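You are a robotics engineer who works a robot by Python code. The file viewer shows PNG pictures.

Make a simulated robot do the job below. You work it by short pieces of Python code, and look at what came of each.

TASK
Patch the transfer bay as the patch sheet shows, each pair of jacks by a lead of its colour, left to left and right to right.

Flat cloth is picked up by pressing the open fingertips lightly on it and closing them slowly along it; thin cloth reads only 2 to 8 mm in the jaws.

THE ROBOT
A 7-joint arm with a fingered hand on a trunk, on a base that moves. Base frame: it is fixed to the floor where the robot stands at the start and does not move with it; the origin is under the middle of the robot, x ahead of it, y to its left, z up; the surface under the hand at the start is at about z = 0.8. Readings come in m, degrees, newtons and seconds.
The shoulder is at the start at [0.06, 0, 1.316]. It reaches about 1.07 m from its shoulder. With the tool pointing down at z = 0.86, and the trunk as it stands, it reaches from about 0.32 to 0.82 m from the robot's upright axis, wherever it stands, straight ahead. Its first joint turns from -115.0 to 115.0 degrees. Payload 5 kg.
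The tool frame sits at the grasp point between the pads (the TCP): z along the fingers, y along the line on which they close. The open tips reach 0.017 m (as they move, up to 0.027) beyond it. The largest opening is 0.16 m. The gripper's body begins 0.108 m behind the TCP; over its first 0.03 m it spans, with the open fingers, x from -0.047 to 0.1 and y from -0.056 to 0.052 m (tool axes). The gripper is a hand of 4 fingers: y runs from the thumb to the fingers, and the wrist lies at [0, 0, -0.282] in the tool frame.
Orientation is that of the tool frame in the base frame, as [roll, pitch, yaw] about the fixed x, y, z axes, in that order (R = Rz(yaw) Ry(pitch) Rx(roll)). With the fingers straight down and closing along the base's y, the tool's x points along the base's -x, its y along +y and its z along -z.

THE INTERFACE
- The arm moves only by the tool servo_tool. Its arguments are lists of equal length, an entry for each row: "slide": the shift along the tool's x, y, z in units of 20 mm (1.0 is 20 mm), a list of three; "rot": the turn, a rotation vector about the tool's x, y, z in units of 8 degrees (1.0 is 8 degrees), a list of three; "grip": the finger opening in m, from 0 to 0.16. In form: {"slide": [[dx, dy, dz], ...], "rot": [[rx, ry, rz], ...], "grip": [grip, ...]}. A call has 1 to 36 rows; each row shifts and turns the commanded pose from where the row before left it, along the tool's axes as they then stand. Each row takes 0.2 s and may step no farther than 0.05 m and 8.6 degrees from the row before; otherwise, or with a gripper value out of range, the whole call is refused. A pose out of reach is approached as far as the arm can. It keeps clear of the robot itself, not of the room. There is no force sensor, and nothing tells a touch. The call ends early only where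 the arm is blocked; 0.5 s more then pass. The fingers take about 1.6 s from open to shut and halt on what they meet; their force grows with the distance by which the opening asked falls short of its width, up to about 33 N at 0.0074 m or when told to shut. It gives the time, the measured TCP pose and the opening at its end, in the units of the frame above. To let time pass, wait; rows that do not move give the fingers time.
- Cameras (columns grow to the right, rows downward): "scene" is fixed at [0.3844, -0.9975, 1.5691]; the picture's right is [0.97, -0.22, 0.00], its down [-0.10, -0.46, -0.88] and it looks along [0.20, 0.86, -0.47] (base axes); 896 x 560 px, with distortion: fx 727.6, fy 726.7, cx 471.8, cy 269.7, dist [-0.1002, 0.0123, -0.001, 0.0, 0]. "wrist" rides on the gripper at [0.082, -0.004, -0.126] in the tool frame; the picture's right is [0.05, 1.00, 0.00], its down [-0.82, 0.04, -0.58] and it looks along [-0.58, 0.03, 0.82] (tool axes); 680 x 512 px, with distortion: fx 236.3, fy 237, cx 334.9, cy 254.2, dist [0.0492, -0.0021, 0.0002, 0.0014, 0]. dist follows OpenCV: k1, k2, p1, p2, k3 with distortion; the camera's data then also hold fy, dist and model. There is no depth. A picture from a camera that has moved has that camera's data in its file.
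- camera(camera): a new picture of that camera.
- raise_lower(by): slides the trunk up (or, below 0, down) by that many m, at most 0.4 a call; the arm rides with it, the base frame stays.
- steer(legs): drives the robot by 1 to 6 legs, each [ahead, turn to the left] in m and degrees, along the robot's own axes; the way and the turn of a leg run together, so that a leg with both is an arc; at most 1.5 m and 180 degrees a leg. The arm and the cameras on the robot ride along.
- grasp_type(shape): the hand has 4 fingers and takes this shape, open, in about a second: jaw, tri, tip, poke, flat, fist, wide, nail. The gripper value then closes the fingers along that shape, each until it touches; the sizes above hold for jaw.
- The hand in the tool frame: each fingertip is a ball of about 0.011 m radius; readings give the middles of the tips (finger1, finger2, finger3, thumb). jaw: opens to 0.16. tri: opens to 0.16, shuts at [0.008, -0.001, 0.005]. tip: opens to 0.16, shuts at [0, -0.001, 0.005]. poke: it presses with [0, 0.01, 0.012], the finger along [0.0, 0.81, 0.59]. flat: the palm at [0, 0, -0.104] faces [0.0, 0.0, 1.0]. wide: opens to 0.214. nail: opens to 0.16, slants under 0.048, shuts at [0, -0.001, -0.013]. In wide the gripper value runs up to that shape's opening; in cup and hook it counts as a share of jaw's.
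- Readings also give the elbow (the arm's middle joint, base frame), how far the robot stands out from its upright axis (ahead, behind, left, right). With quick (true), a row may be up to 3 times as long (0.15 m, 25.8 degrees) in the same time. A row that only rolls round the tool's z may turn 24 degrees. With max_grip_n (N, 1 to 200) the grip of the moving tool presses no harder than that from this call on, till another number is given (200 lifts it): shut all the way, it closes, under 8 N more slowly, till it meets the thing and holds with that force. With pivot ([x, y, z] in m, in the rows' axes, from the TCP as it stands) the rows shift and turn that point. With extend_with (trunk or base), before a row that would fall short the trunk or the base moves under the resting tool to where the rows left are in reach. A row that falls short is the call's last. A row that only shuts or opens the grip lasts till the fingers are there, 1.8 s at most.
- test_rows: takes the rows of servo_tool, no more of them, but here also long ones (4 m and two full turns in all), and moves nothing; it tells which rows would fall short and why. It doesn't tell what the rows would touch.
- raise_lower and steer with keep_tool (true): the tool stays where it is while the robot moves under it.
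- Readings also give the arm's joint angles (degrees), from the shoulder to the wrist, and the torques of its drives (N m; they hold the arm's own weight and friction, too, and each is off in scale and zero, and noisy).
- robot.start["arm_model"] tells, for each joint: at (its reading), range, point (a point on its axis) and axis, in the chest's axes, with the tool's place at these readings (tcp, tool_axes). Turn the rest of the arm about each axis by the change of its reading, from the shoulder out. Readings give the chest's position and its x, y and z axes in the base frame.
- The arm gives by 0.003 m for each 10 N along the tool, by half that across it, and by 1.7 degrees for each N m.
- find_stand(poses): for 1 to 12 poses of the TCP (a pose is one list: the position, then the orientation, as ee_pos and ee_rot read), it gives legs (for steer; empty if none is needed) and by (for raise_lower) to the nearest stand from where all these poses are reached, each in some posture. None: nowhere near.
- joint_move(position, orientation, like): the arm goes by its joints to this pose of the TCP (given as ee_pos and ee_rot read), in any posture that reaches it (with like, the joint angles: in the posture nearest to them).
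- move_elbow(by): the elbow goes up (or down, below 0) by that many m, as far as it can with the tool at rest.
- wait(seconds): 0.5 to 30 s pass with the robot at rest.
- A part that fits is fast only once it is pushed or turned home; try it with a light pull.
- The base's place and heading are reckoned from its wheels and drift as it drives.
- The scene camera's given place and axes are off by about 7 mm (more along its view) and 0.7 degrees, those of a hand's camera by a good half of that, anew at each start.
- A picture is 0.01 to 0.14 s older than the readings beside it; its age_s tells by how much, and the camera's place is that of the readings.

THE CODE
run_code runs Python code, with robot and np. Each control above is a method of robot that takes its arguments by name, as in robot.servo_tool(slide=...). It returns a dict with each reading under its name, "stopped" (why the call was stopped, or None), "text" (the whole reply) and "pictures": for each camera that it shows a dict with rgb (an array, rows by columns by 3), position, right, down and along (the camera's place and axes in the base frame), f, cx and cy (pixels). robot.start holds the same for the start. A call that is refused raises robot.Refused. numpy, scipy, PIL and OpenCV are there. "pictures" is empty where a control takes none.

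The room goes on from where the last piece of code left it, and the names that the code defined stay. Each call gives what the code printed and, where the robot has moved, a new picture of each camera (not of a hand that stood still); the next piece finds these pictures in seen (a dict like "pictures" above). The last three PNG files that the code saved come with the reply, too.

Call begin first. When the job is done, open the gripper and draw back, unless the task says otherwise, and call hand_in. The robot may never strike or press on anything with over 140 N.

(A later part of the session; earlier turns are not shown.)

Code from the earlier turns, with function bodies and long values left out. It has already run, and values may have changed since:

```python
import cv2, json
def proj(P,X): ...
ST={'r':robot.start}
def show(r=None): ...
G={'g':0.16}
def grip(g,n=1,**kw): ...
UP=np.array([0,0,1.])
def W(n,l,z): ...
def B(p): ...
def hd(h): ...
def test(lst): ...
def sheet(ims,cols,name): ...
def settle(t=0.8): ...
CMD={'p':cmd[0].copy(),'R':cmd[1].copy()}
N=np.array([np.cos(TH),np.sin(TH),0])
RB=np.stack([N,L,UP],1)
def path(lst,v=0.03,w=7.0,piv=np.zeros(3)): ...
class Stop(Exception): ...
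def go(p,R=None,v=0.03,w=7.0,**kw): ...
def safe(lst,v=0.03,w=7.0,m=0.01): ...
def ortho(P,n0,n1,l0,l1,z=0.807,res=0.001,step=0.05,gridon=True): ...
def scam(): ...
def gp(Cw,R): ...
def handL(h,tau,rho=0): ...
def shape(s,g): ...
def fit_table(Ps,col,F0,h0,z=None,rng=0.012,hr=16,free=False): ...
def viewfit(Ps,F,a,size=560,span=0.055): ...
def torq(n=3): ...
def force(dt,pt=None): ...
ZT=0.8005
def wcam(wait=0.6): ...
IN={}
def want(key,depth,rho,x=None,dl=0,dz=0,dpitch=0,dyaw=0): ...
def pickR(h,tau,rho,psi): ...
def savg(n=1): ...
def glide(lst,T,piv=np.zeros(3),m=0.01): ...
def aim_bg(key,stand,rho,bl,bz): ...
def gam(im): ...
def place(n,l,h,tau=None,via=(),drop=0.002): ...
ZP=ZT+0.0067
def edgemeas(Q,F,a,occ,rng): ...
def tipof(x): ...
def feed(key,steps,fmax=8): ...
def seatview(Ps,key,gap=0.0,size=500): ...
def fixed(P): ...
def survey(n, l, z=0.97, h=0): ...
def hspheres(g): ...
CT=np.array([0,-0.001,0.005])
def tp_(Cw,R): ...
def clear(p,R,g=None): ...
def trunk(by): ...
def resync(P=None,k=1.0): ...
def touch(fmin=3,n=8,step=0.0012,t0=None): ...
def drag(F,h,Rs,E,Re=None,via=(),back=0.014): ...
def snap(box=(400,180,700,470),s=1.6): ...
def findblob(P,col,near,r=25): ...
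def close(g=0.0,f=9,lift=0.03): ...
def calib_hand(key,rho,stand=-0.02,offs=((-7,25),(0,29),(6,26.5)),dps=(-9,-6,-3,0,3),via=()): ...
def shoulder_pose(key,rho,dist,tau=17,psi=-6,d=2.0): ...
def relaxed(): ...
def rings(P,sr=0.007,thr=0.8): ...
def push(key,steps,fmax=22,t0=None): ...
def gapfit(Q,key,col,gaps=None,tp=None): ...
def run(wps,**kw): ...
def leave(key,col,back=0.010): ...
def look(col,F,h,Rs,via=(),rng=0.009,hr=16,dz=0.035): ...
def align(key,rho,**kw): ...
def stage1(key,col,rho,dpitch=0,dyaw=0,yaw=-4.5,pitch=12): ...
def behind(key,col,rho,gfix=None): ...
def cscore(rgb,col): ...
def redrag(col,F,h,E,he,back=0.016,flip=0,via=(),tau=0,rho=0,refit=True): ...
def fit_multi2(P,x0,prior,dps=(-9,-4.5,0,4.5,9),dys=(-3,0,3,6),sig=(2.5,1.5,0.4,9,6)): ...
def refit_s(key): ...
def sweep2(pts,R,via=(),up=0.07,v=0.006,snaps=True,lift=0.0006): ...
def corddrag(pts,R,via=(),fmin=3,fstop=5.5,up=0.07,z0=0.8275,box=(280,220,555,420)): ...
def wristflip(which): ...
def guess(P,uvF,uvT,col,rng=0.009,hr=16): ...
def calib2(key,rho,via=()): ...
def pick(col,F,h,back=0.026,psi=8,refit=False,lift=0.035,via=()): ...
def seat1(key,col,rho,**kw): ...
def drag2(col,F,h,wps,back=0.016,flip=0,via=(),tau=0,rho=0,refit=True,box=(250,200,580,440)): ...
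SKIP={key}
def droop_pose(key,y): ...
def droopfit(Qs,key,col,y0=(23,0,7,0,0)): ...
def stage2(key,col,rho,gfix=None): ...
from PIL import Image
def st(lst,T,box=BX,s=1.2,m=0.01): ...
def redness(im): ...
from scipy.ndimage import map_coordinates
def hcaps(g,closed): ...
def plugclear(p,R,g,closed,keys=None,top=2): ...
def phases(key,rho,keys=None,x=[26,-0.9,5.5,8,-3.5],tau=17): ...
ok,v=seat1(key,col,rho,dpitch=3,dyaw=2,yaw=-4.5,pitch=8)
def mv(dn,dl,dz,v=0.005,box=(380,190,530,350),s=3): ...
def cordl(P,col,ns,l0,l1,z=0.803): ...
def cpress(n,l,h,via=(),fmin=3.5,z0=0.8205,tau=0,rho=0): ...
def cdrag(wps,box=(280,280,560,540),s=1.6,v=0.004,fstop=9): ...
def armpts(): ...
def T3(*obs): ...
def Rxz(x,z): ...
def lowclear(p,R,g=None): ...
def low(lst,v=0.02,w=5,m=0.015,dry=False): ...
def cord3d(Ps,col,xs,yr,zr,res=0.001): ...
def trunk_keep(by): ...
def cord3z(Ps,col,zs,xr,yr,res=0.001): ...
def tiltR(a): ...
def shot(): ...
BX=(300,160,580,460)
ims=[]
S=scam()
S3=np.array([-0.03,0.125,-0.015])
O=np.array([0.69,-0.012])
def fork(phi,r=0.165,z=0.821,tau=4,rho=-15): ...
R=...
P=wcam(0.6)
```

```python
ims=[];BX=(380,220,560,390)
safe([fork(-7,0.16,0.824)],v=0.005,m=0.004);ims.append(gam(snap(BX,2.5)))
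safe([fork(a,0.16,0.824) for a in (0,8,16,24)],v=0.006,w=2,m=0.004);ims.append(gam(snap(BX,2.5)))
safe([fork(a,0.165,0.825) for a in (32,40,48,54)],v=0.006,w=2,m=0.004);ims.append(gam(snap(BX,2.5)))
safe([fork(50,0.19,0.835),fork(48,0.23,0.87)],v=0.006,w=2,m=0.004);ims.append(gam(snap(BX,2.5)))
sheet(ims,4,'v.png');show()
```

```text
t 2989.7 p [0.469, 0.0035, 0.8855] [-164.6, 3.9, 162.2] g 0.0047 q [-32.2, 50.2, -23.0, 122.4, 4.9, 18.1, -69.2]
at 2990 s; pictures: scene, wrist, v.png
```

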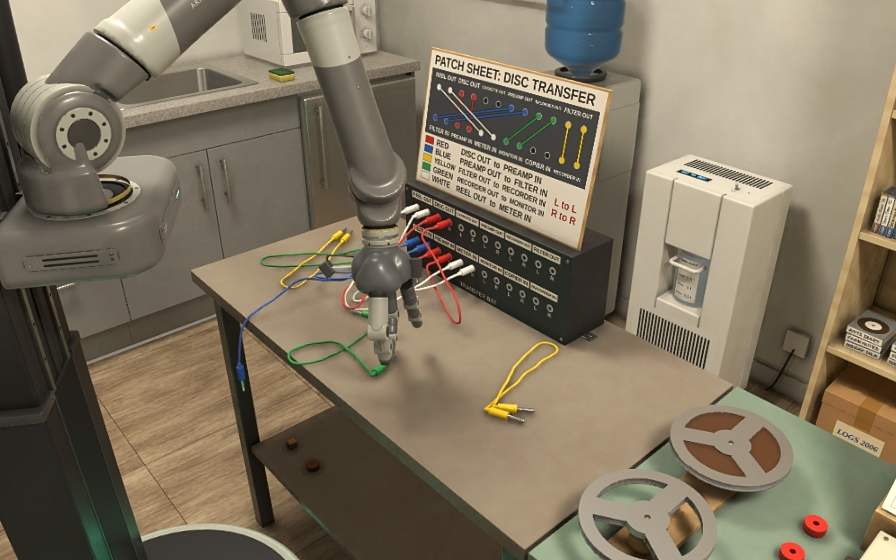

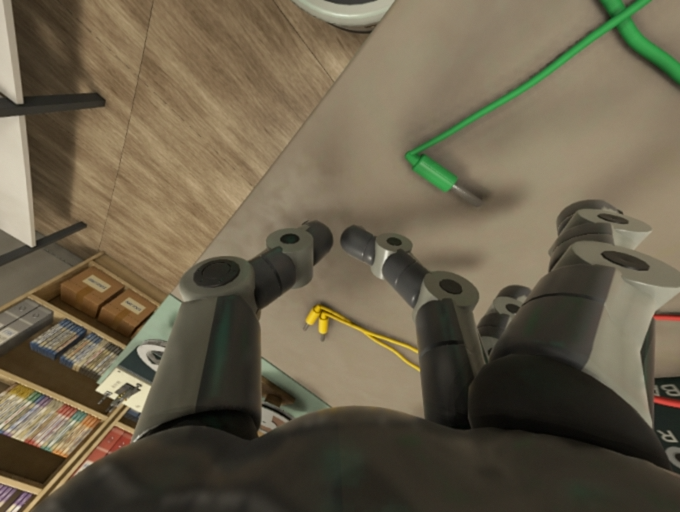

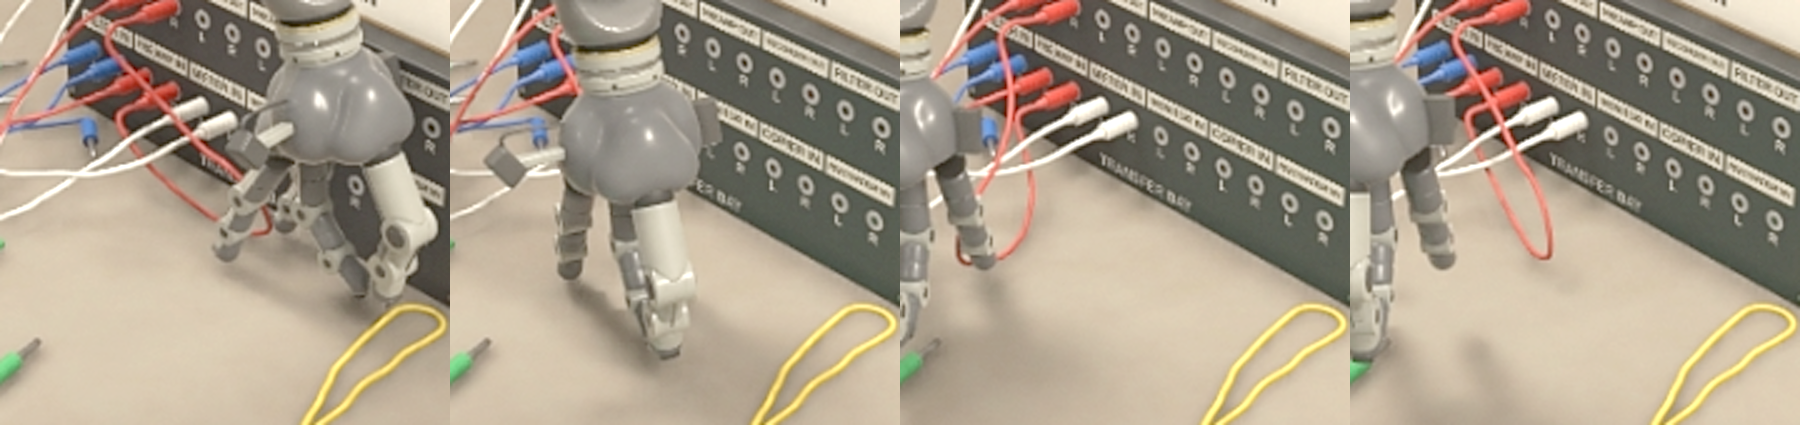

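```python
def drag3(col,F,h,wps,back=0.016,flip=0,via=(),tau=0,rho=0,refit=True,box=(250,200,580,440),zp=0.8215,rng=0.006,hr=8):
    if ST['r']['shape']!='tip' or abs(G['g']-0.004)>1e-4: shape('tip',0.004)
    Rs=handL(h+flip,tau,rho);F2,h2,c,v=look(col,F,h,Rs,rng=rng,hr=hr,via=via,dz=0.05)
    if refit and c<-0.8 and np.linalg.norm(F2-F)<rng+0.004: F,h=F2,h2
    elif refit: raise Stop('bad fit')
    Rs=handL(h+flip,tau,rho);C=F-hd(h)*back;C[2]=0.8205
    L_=[tp_(W(n,l,0.8205),handL(hh+flip,tau,rho)) for n,l,hh in wps];t=test([tp_(C+UP*0.03,Rs),tp_(C,Rs)]+L_)
    if not t.startswith('every'): raise Stop(t)
    safe([tp_(C+UP*0.03,Rs)],m=0.003);resync(None,0.9)
    go(*tp_(C+UP*0.006,Rs),v=0.006);resync(None,0.7);go(*tp_(C+UP*0.002,Rs),v=0.004);t0=torq(3)
    zc=zp-0.005;go(*tp_(np.r_[C[:2],zc],Rs),v=0.002);f=force(torq(3)-t0,CMD['p']);print('press',f.round(1),ST['r']['ee_pos'][2],ST['r']['grip_width'])
    for i in range(3):
        if f[2]>2.5: break
        zc-=0.001;go(*tp_(np.r_[C[:2],zc],Rs),v=0.002);f=force(torq(3)-t0,CMD['p']);print('press',f.round(1),ST['r']['ee_pos'][2],ST['r']['grip_width'])
    ims=[]
    for n,l,hh in wps:
        run(path([tp_(W(n,l,zc),handL(hh+flip,tau,rho))],v=0.005,w=2,piv=CT));ims.append(cv2.resize(scam()['rgb'][box[1]:box[3],box[0]:box[2]],(550,400),interpolation=cv2.INTER_CUBIC))
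    go(CMD['p']+UP*0.006,v=0.003);go(CMD['p']+UP*0.054,v=0.012);n,l,he=wps[-1]
    P=wcam(0.5);F,h,c,a=fit_table([P],col,W(n,l,ZP)+hd(he)*back,he,rng=0.021,hr=24);print('after',B(F),round(h,1),round(c,2))
    sheet(ims,min(3,len(ims)),'o.png');sheet(v+viewfit([P],F,a,400),2,'v.png');return F,h
P=wcam();F,h=guess(P,(450,184),(482,202),'green')
F,h=drag3('green',F,h,[(0.445,-0.205,-20),(0.46,-0.25,-50),(0.485,-0.29,-50)],box=(270,240,545,440),via=[tp_(W(0.44,-0.18,0.91),handL(0,0))]);show()
```

```text
guess [ 0.4475 -0.1692  0.8072] 15.3 -1.97
look [ 0.4459 -0.1696  0.8072] 15.2 -1.43
press [ 0.3 -1.1  1.8] 0.8234 0.0052
press [ 0.2 -0.6  2. ] 0.8225 0.0056
press [ 0.6 -1.1  4.4] 0.8225 0.0047
after [ 0.4938 -0.2981  0.8072] -52.4 -1.48
t 3019.3 p [0.5656, -0.0095, 0.8807] [-179.8, -0.2, 159.6] g 0.005 q [-4.1, 51.3, -6.0, 107.4, 5.8, 25.7, -87.2]
at 3019 s; pictures: scene, wrist, o.png, v.png
```

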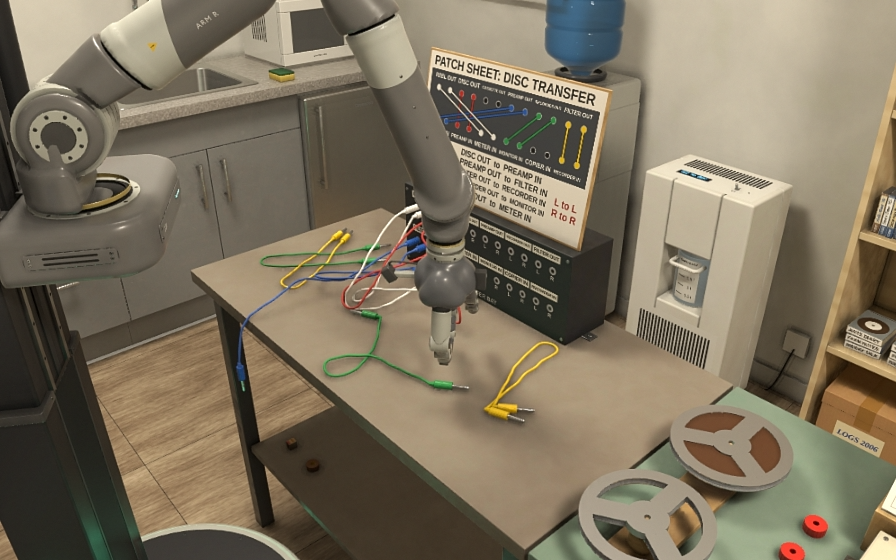

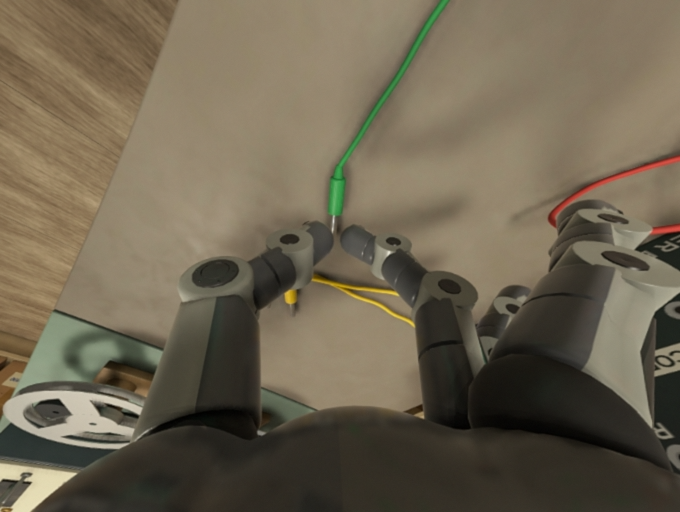

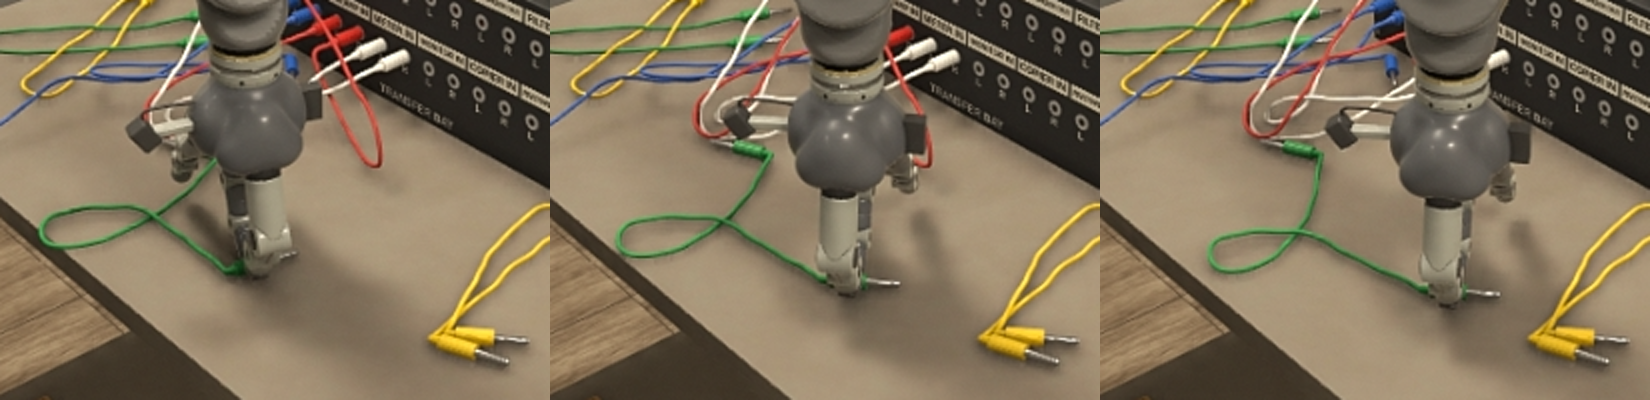

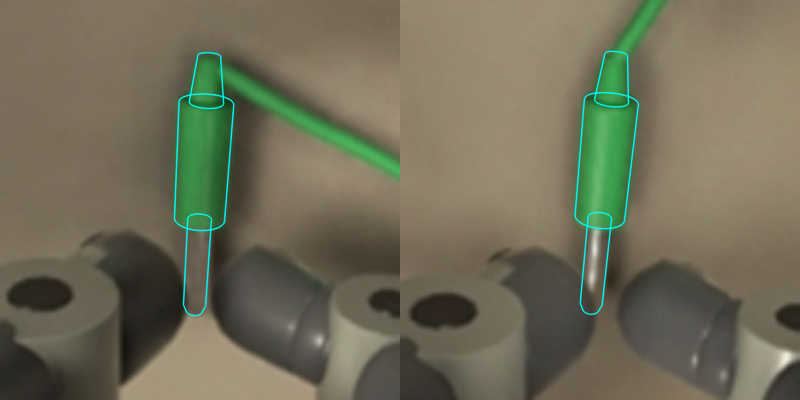

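```python
FA,hA=F,h
S1=np.array([0.03,0.125,-0.015])
def fork1(phi,r=0.165,z=0.824,tau=2,rho=-15):
    R=handL(-max(phi,35),tau,rho);c=W(O[0]-r*np.sin(np.radians(phi)),O[1]-r*np.cos(np.radians(phi)),z);return c-R@S1,R
ims=[];BX=(360,220,540,390)
safe([fork1(14,0.225,0.87),fork1(10,0.215,0.828)],v=0.012,m=0.004);ims.append(gam(snap(BX,2.5)))
safe([fork1(9,0.16)],v=0.006,m=0.004)
safe([fork1(a,0.16,0.826) for a in (20,30,40,50,58,65)],v=0.006,w=2,m=0.004);ims.append(gam(snap(BX,2.5)))
settle(30)
safe([fork1(a,0.165,0.826) for a in (58,50,42)],v=0.004,w=2,m=0.004);ims.append(gam(snap(BX,2.5)))
safe([fork1(38,0.21,0.835),fork1(36,0.25,0.89)],v=0.006,w=2,m=0.004);ims.append(gam(snap(BX,2.5)))
sheet(ims,4,'v.png');show()
```

```text
t 3075.2 p [0.5947, -0.0445, 0.912] [-164.8, 1.9, 174.0] g 0.005 q [-18.1, 52.4, -18.5, 103.0, -9.7, 32.0, -84.2]
at 3075 s; pictures: scene, wrist, v.png
```

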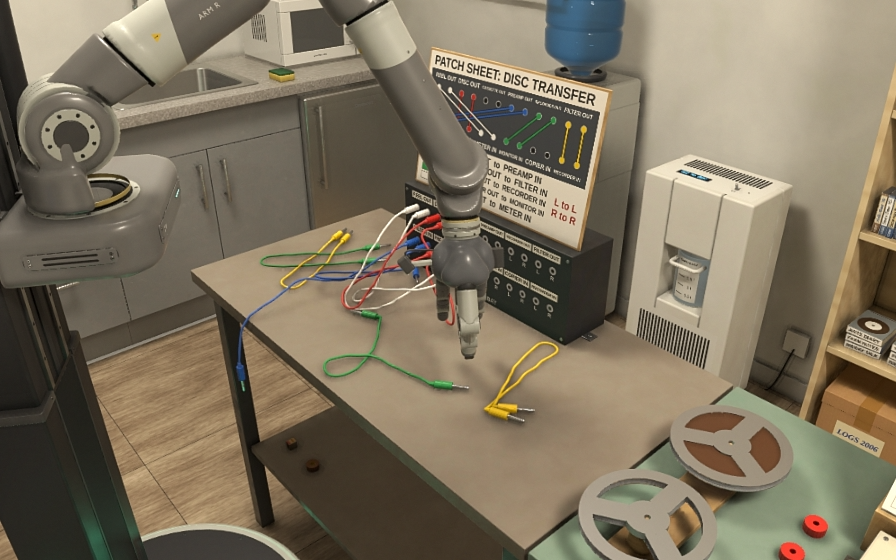

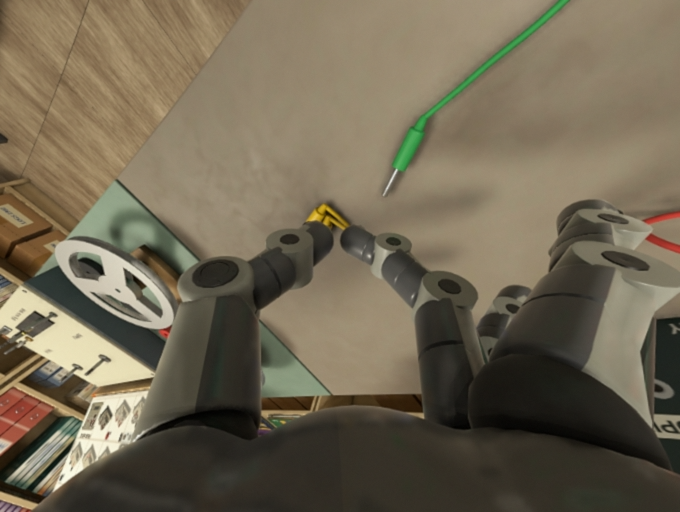

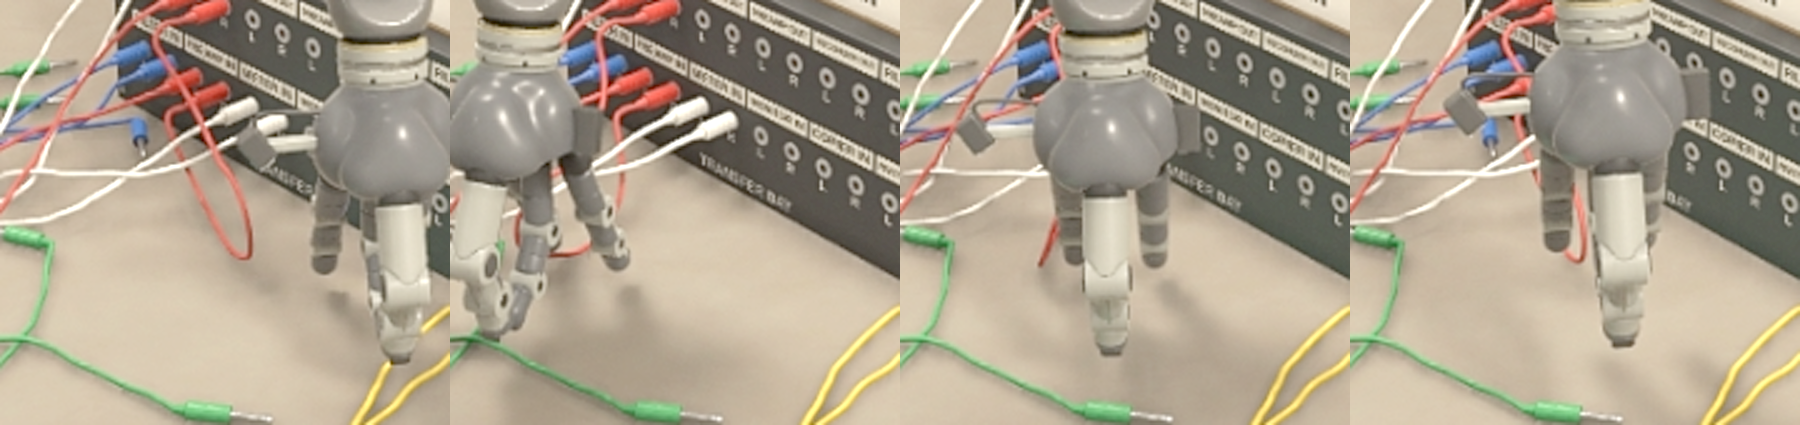

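```python
safe([tp_(W(0.58,-0.22,0.99),handL(20,5))],v=0.02);Pa=wcam(0.6);resync(Pa)
safe([tp_(W(0.62,-0.08,1.03),handL(0,5))],v=0.02);Pb=wcam(0.6)
safe([tp_(W(0.60,-0.30,0.97),handL(35,10))],v=0.02);Pc=wcam(0.6);S=scam()
def cord3l(Ps,col,ls,nr,zr,res=0.001):
    out=[];SCs=[cv2.GaussianBlur(np.clip(cscore(P_['rgb'],col),0,1).astype(np.float32),(0,0),0.7) for P_ in Ps]
    for l in ls:
        A,Z=np.meshgrid(np.arange(*nr,res),np.arange(*zr,res));X=np.c_[A.ravel(),np.full(A.size,l),Z.ravel()]@RB.T;s=np.ones(len(X))
        for P_,sc in zip(Ps,SCs):
            uv=proj(P_,X);s*=map_coordinates(sc,[uv[:,1],uv[:,0]],order=1)+0.15
        i=np.argmax(s);out.append(np.r_[B(X[i]),s[i]**(1/len(Ps))])
    return np.array(out).round(3)
RU=cord3l([Pa,Pb,Pc,S],'red',np.arange(-0.015,-0.17,-0.015),(0.58,0.70),(0.84,0.95));print(RU)
ims=[]
for P_ in (Pa,Pb,Pc):
    im=P_['rgb'].copy()
    for u in proj(P_,RU[:,:3]@RB.T): cv2.circle(im,(int(u[0]),int(u[1])),2,(0,255,255),-1)
    ims.append(cv2.resize(im,(595,448)))
sheet(ims,3,'v.png')
```

```text
[[ 0.684 -0.015  0.9    0.415]
 [ 0.668 -0.03   0.84   0.45 ]
 [ 0.659 -0.045  0.844  0.488]
 [ 0.643 -0.06   0.928  0.403]
 [ 0.63  -0.075  0.938  0.4  ]
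 [ 0.616 -0.09   0.948  0.403]
 [ 0.607 -0.105  0.948  0.403]
 [ 0.646 -0.12   0.84   0.538]
 [ 0.626 -0.135  0.873  0.939]
 [ 0.618 -0.15   0.87   0.969]
 [ 0.61  -0.165  0.862  0.964]]
at 3084 s; pictures: scene, wrist, v.png
```

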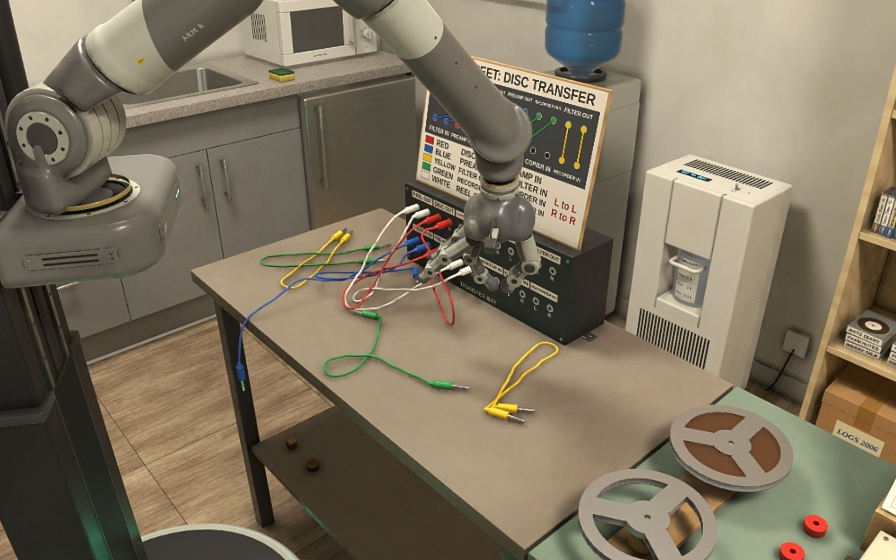

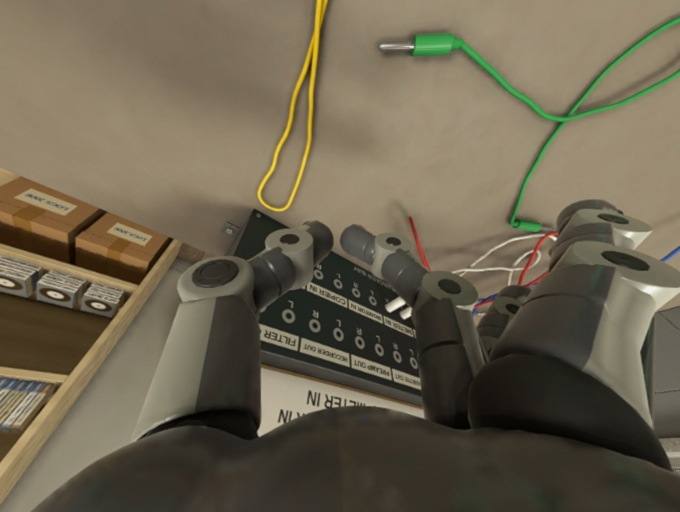

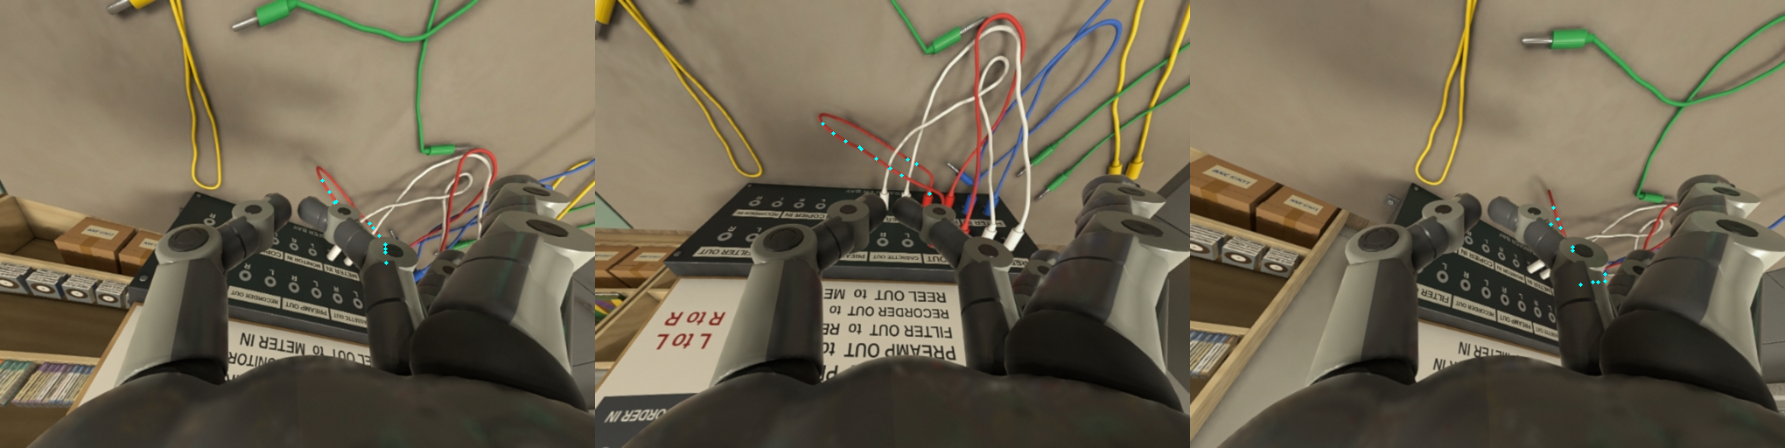

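```python
safe([tp_(W(0.50,-0.30,0.93),handL(-40,5))],v=0.02);S=scam()
RU=cord3l([Pb,S],'red',np.arange(-0.03,-0.17,-0.015),(0.60,0.69),(0.855,0.925));print(RU)
RL=np.vstack([[0.693,-0.008,0.945],[0.675,-0.008,0.935],[0.668,-0.018,0.918],RU[:,:3]])
RLd=np.vstack([np.linspace(a,b,6) for a,b in zip(RL[:-1],RL[1:])])
def cordclear(p,R,g,closed):
    return min((round((np.linalg.norm(RLd-B(p+R@c),axis=1).min()-r-0.002)*1000),nm) for nm,c,r in hcaps(g,closed))
def phases(key,rho,x=[26,-0.9,5.5,8,-3.5],tau=17,cord=False):
    print('rho',rho);IN['x']=np.array(x,float)
    L_=[('cal%d'%i,aim_bg(key,-0.02,rho,dl*0.001,dz*0.001),0.008,True) for i,(dl,dz) in enumerate(((-9,25),(3,26.5),(-20,4)))]
    L_+=[('align',want(key,-0.012,rho,x=x),0.008,True),('feed',want(key,0.012,rho,x=x),0.008,True),('open13',want(key,0.011,rho,x=x),0.013,False),('sh open',shoulder_pose(key,rho,0.064,tau=tau,d=1.5),0.017,False),('sh end',shoulder_pose(key,rho,0.041,tau=tau,d=1.5),0.0,False),('leave',shoulder_pose(key,rho,0.051,tau=tau,d=1.5),0.019,False)]
    for nm,(p,R),g,cl in L_:
        tb=min(B(p+R@c)[2]-r-ZT for _,c,r in hcaps(g,cl))
        print('  %-8s'%nm,[(float(a),b) for a,b in plugclear(p,R,g,cl,top=1)],cordclear(p,R,g,cl) if cord else '','table',round(tb*1000),test([(p,R)])[:22] if nm in('cal0','sh end') else '')
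for rho in (45,50,55): phases(('B',7),rho,cord=True)
```

```text
[[ 0.661 -0.03   0.859  0.64 ]
 [ 0.649 -0.045  0.868  0.526]
 [ 0.645 -0.06   0.856  0.688]
 [ 0.633 -0.075  0.866  0.702]
 [ 0.628 -0.09   0.857  0.841]
 [ 0.615 -0.105  0.87   0.887]
 [ 0.61  -0.12   0.864  0.875]
 [ 0.605 -0.135  0.858  0.715]
 [ 0.601 -0.15   0.858  0.412]
 [ 0.613 -0.165  0.855  0.409]]
rho 45
  cal0     [(43.2, 's3/T4')] (42, 'th') table 64 every row is in reach

  cal1     [(33.1, 's3/T4')] (35, 's3') table 65 
  cal2     [(50.0, 's3/T4')] (38, 'th') table 43 
  align    [(19.9, 's3/T4')] (23, 's1') table 28 
  feed     [(16.4, 'fi/B6')] (8, 's1') table 28 
  open13   [(13.3, 's3/T4')] (22, 's1') table 27 
  sh open  [(17.4, 's3/T4')] (19, 's3') table 22 
  sh end   [(13.1, 'fi/B6')] (15, 's1') table 28 every row is in reach

  leave    [(13.5, 'fi/B6')] (20, 's3') table 21 
rho 50
  cal0     [(51.1, 's3/T4')] (40, 'th') table 59 every row is in reach

  cal1     [(41.6, 's3/T4')] (39, 'th2') table 61 
  cal2     [(56.7, 's3/T4')] (38, 'th') table 38 
  align    [(23.4, 's3/T4')] (27, 's3') table 25 
  feed     [(18.2, 'fi/B6')] (15, 's1') table 25 
  open13   [(17.9, 'fi/B6')] (31, 's1') table 23 
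  sh open  [(22.0, 'fi/B6')] (30, 's3') table 19 
  sh end   [(14.6, 'fi/B6')] (24, 's1') table 25 every row is in reach

  leave    [(15.2, 'fi/B6')] (30, 's1') table 18 
rho 55
  cal0     [(59.2, 's3/T4')] (38, 'th') table 53 every row is in reach

  cal1     [(49.7, 's3/T4')] (36, 'th2') table 54 
  cal2     [(63.1, 'fi/B6')] (37, 'th') table 32 
  align    [(28.5, 'fi/B6')] (32, 's3') table 20 
  feed     [(19.7, 'fi/B6')] (22, 's1') table 20 
  open13   [(19.6, 'fi/B6')] (41, 's1') table 18 
  sh open  [(23.4, 'fi/B6')] (39, 'fi') table 13 
  sh end   [(15.8, 'fi/B6')] (33, 's1') table 18 every row is in reach

  leave    [(17.0, 'fi/B6')] (38, 's1') table 12
at 3087 s; pictures: scene, wrist
```

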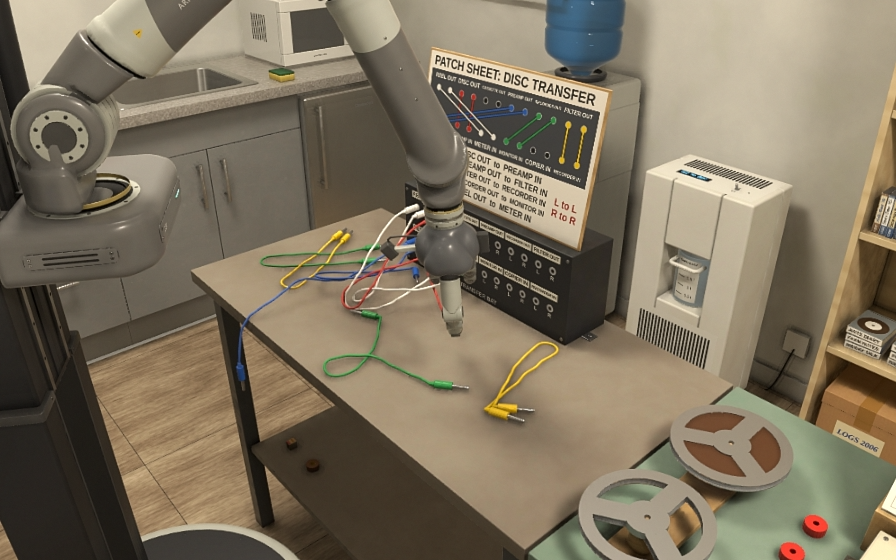

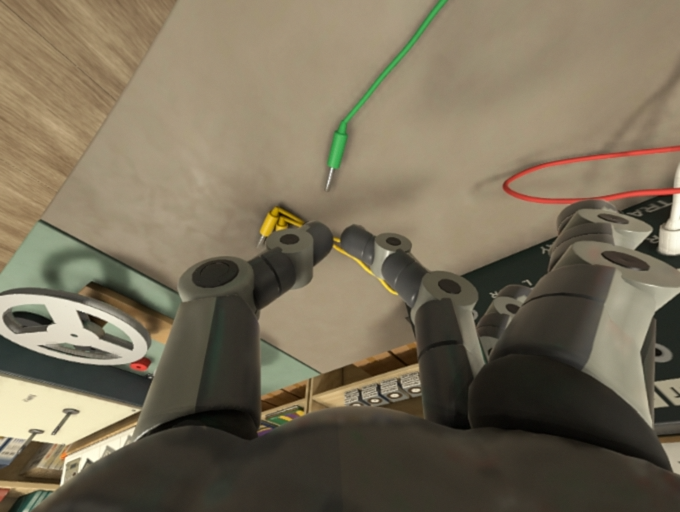

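```python
def fitpick(col,F,h,via=(),back=0.026,psi=8,rng=0.006,hr=8,lift=0.035):
    if ST['r']['shape']!='nail' or abs(G['g']-0.023)>0.001: shape('nail',0.023)
    R=pickR(h,10,1.8,psi);Cw=F-hd(h)*back;Cw[2]=ZT+0.013
    safe(list(via)+[gp(Cw+UP*0.09,R),gp(Cw+UP*0.06,R)],v=0.02);P=wcam(0.6);resync(P,0.9)
    F2,h2,c,a=fit_table([P],col,F,h,rng=rng,hr=hr);print('fit',B(F2),round(h2,1),round(c,2))
    if c>-0.9: sheet(viewfit([P],F2,a,450),1,'v.png');raise Stop('bad fit')
    v=viewfit([P],F2,a,450)+pick(col,F2,h2,back=back,psi=psi,lift=lift)[1:];return v
key=('B',7);rho=48;SKIP.clear();SKIP.add(key);col='green'
v=fitpick('green',FA,hA);v.append(snap((300,220,560,440),2));sheet(v,4,'v.png');show()
```

```text
fit [ 0.4928 -0.2965  0.8072] -52.8 -1.37
fit [ 0.4928 -0.2965  0.8072] -52.8 0 shift [0. 0. 0.] off [-0.8747  0.55   -0.5255] [-2.3, 55.9, -1.7, 114.9, 10.5, -0.9, -83.2]
  z 0.8144 cmd 0.8145 f [-0.7  0.1  0.2]
  z 0.813 cmd 0.8133 f [ 0.2 -0.  -0.5]
  z 0.8126 cmd 0.8121 f [-0.5  0.1  3.3]
  z 0.8126 cmd 0.8109 f [-0.3  0.6  4.9]
pinch-aim [-0.1  0.7 -0.9]
  cands [(48.5, 28.4, 10.1), (48.2, 28.4, 10.1), (41.4, 25.8, 4.7)]
width 0.0096 0.0065 x [28.39 -0.25  6.06 10.11 -4.87] {0: (7.0, 0.02), 1: (3.0, -0.66), 2: (14.1, 0.27), 3: (11.0, -0.09), 4: (3.0, -0.03), 5: (8.0, 0.03)}
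Traceback (most recent call last):
  File "code244", line 9, in <module>
    v=fitpick('green',FA,hA);v.append(snap((300,220,560,440),2));sheet(v,4,'v.png');show()
                                                                 ~~~~~^^^^^^^^^^^^^
  File "code5", line 25, in sheet
    Image.fromarray(np.vstack([np.hstack(ims[i:i+cols]) for i in range(0,len(ims),cols)])).save(name)
                               ~~~~~~~~~^^^^^^^^^^^^^^^
ValueError: all the input array dimensions except for the concatenation axis must match exactly, but along dimension 0, the array at index 0 has size 450 and the array at index 3 has size 440
at 3109 s; pictures: scene, wrist
```

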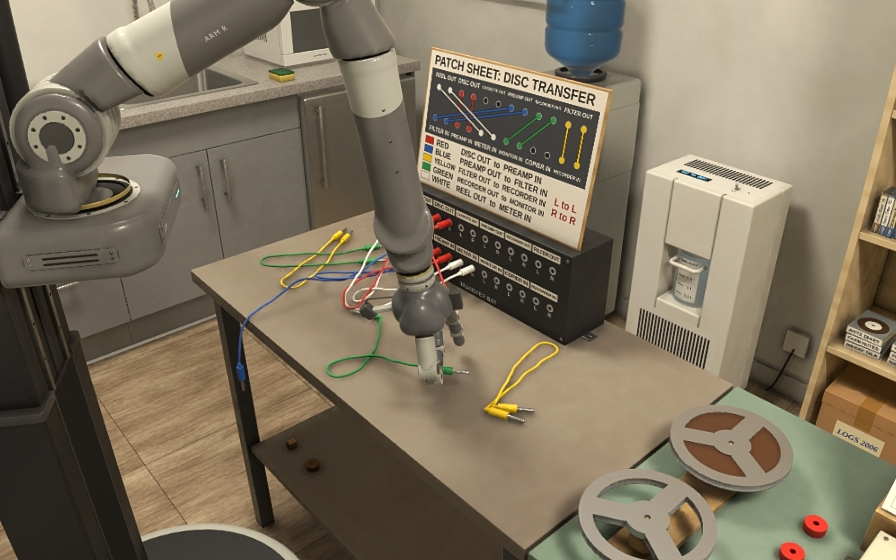

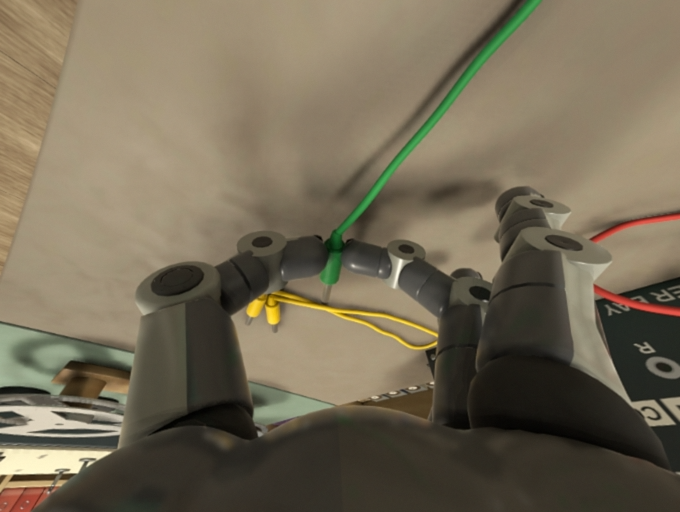

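```python
ims=[];BX=(300,200,560,430)
st([gp(W(0.52,-0.265,0.875),handL(-35,5,4)),gp(W(0.575,-0.23,0.905),handL(-18,5,18))],4,BX,1.7,m=0.004)
st([gp(W(0.62,-0.17,0.92),handL(-3,6,35)),gp(W(0.648,-0.13,0.905),handL(5,8,46))],5,BX,1.7,m=0.004)
v=calib2(key,rho);ims.append(snap(BX,1.7))
sheet(ims,3,'o.png');sheet(v,4,'v.png');show()
```

```text
w 0.0056 [ 0.575 -0.23   0.905]
w 0.0056 [ 0.648 -0.13   0.905]
  cands [(55.3, 25.0, 3.7, -0.1), (54.7, 24.9, 3.6, -0.3), (54.6, 24.9, 3.6, -0.2), (54.6, 24.9, 3.6, -0.3), (54.6, 24.9, 3.6, -0.3), (54.4, 24.9, 3.6, -0.3)]
x [25.02 -0.78  6.02  3.69 -0.14] {0: (7.0, -0.48), 1: (4.0, -0.38), 2: (22.0, 0.14), 3: (11.0, -0.15), 4: (2.0, -0.24), 5: (9.0, 0.05)}
  cands [(62.4, 25.1, 3.6, 0.1), (62.4, 25.1, 3.6, 0.2), (62.4, 25.1, 3.6, 0.1), (62.4, 25.1, 3.6, 0.1), (62.3, 25.1, 3.6, 0.1), (62.3, 25.1, 3.6, 0.1)]
x [25.1  -0.87  5.96  3.61  0.15] {0: (7.0, -0.25), 1: (4.0, 0.05), 2: (22.0, -0.08), 3: (11.0, -0.14), 4: (3.0, -0.19), 5: (9.0, 0.05)}
tip diff 0.2 w 0.0051
t 3126.6 p [0.6459, 0.206, 0.8742] [131.4, 10.2, -155.0] g 0.0051 q [21.5, 83.5, 37.5, 68.2, -9.3, 63.9, -151.1]
at 3127 s; pictures: scene, wrist, o.png, v.png
```

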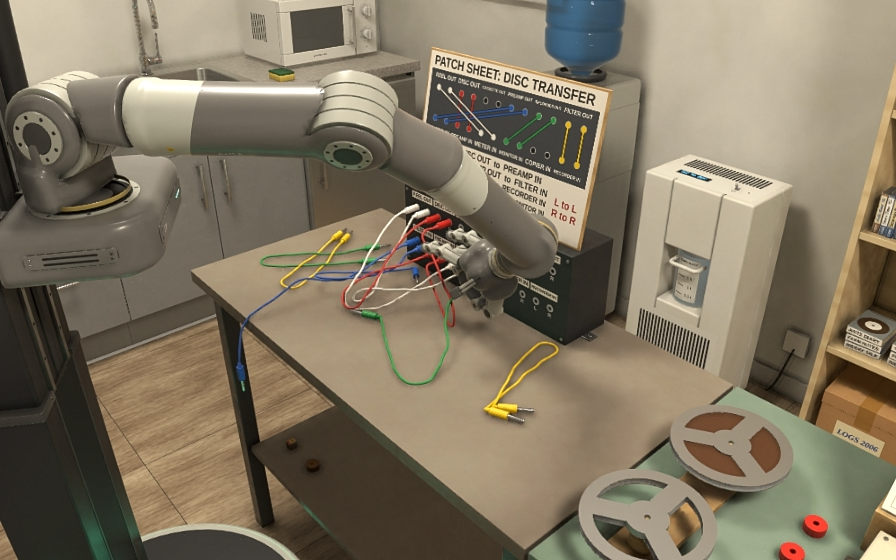

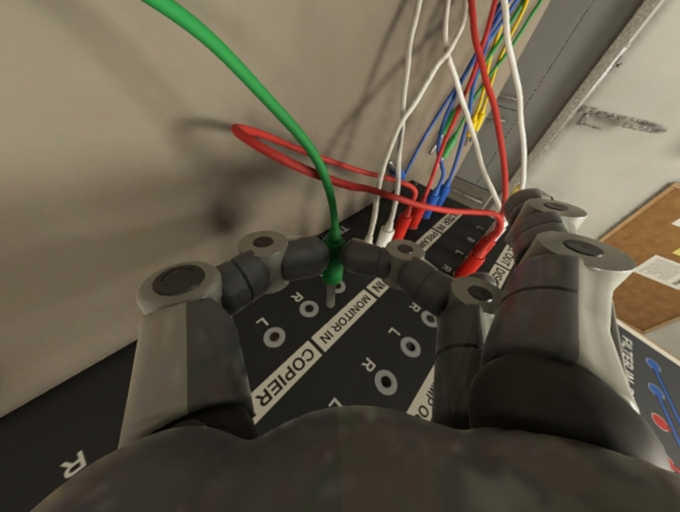

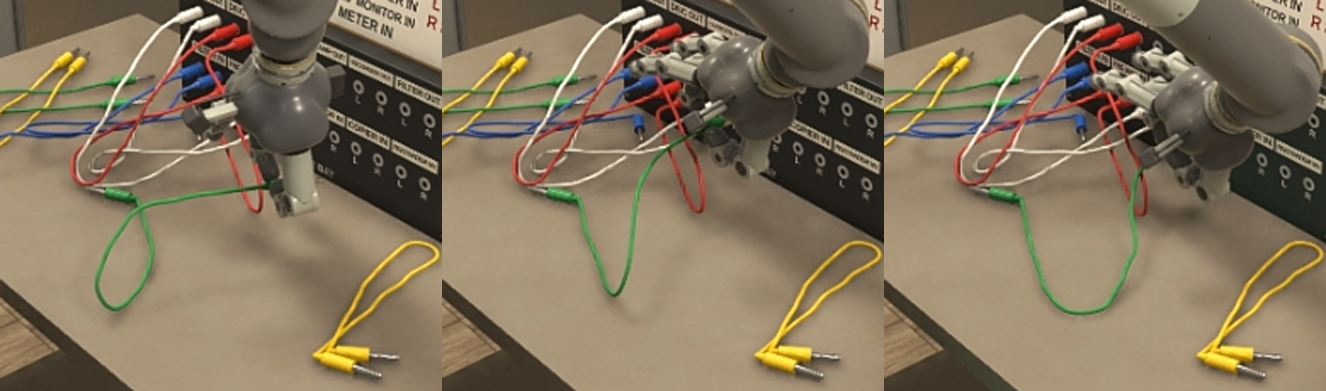

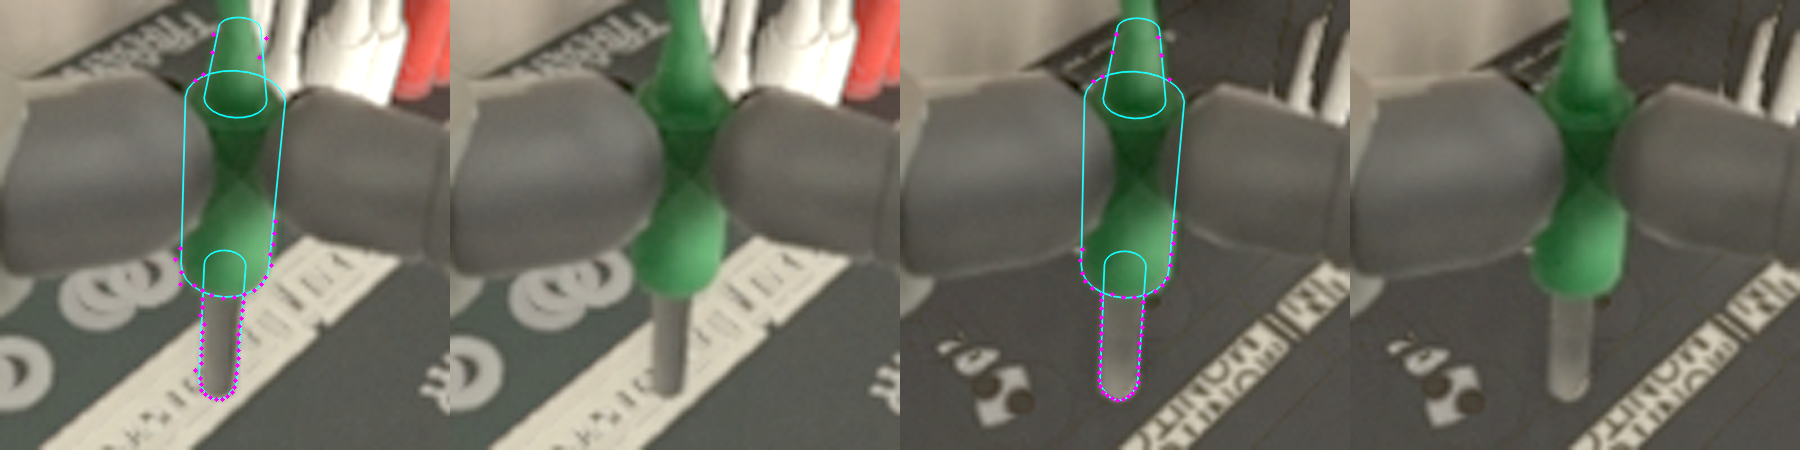

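```python
def bestoff(key,rho,need=0.0055):
    c=[]
    for dp in np.arange(0,9.1,1):
        for dy in np.arange(-5,4.1,1):
            k=clear(*want(key,0.006,rho,dpitch=dp,dyaw=dy))[0][0]
            if k>need: c.append((np.hypot(dp*0.9,dy),dp,dy,round(k*1000,1)))
    print('offsets',min(c)[1:]);return min(c)[1:3]
dp,dy=bestoff(key,rho)
ok,v=seat1(key,col,rho,dpitch=dp,dyaw=dy,yaw=-4.5,pitch=8)
print(ok);sheet(v,4,'v.png');show()
```

```text
offsets (np.float64(0.0), np.float64(0.0), 7.0)
  rings B8  corr [-0.02  1.09  0.34] rms 0.01
  x [25.06 -0.83  5.99  3.65  0.  ] tip-hole [-12.47   1.19  -1.45] axis deg [-0.3 -0.5] 
  rings B8  corr [-0.55  0.55 -0.51] rms 0.01
  x [25.06 -0.83  5.99  3.65  0.  ] tip-hole [-4.01 -0.86  1.03] axis deg [-0.3  0.4] 
  rings B8  corr [-0.59  1.08 -0.06] rms 0.01
  x [25.06 -0.83  5.99  3.65  0.  ] tip-hole [-2.23  1.25 -1.13] axis deg [ 0.2 -0.3] 
  rings B8  corr [-0.85  1.33 -0.07] rms 0.01
  x [25.06 -0.83  5.99  3.65  0.  ] tip-hole [-3.41 -0.82  1.16] axis deg [0.3 0.4] 
  rings B8  corr [-0.95  0.94 -0.43] rms 0.01
  x [25.06 -0.83  5.99  3.65  0.  ] tip-hole [ 1.96 -0.22  1.37] axis deg [0.2 0.3] 
force [-0.5 -0.8 -0.1] 0.005 clear [(11.3, 'box/bay'), (11.7, 's3/bay')]
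  rings B8  corr [-0.24  0.67  0.07] rms 0.01
  x [25.06 -0.83  5.99  3.65  0.  ] tip-hole [ 5.97 -0.95  1.12] axis deg [0.3 0.4] 
force [ 0.1 -0.  -0.5] 0.0053 clear [(7.3, 'box/bay'), (8.0, 's3/bay')]
  rings T7 B8  corr [ 0.45  1.01 -0.45] rms 0.02
  x [25.49 -0.83  5.99  8.   -4.5 ] tip-hole [ 6.85 -0.94 -0.35] axis deg [-0.5 -0.5] 
  rings T7 B8  corr [ 0.07  1.25 -0.2 ] rms 0.04
  x [25.49 -0.83  5.99  8.   -4.5 ] tip-hole [ 8.68 -1.19 -0.62] axis deg [-0.6 -0.4] 
force [-1.  -0.4  0.2] 0.0038 clear [(10.3, 's3/bay'), (13.3, 'box/bay')]
  rings T7 B8  corr [-1.45  1.57 -0.85] rms 0.01
  x [25.49 -0.83  5.99  8.   -4.5 ] tip-hole [10.64 -1.42 -1.17] axis deg [-0.6 -0.4] 
force [-3.3 -1.   0.6] 0.0042 clear [(8.3, 's3/bay'), (11.4, 'box/bay')]
  rings B8  corr [-0.48  0.59 -0.36] rms 0.01
  x [25.49 -0.83  5.99  8.   -4.5 ] tip-hole [11.83 -1.7  -0.68] axis deg [-0.6 -0.4] 
force [-3.9 -0.8  0.6] 0.0042 clear [(7.0, 's3/bay'), (10.3, 'box/bay')]
  rings B8  corr [-0.18  1.8   0.35] rms 0.01
  x [25.49 -0.83  5.99  8.   -4.5 ] tip-hole [15.79 -1.45 -0.28] axis deg [-0.5 -0.4] 
force [-2.4 -1.2  1. ] 0.0047 clear [(3.3, 's3/bay'), (6.3, 'box/bay')]
  rings B8  corr [-0.18  1.8   0.35] rms 0.01
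gap 20.5
refit [19.1 -0.4  6.   8.7 -3.7] 20.4 depth 9.4
  rings T7 B8  corr [-0.63  0.53 -0.45] rms 0.04
gapfit 20.0
True
t 3157.6 p [0.6627, 0.2509, 0.8629] [131.7, 8.3, -153.7] g 0.0121 q [14.2, 87.4, 37.1, 58.3, -10.8, 68.5, -148.7]
at 3158 s; pictures: scene, wrist, v.png
```

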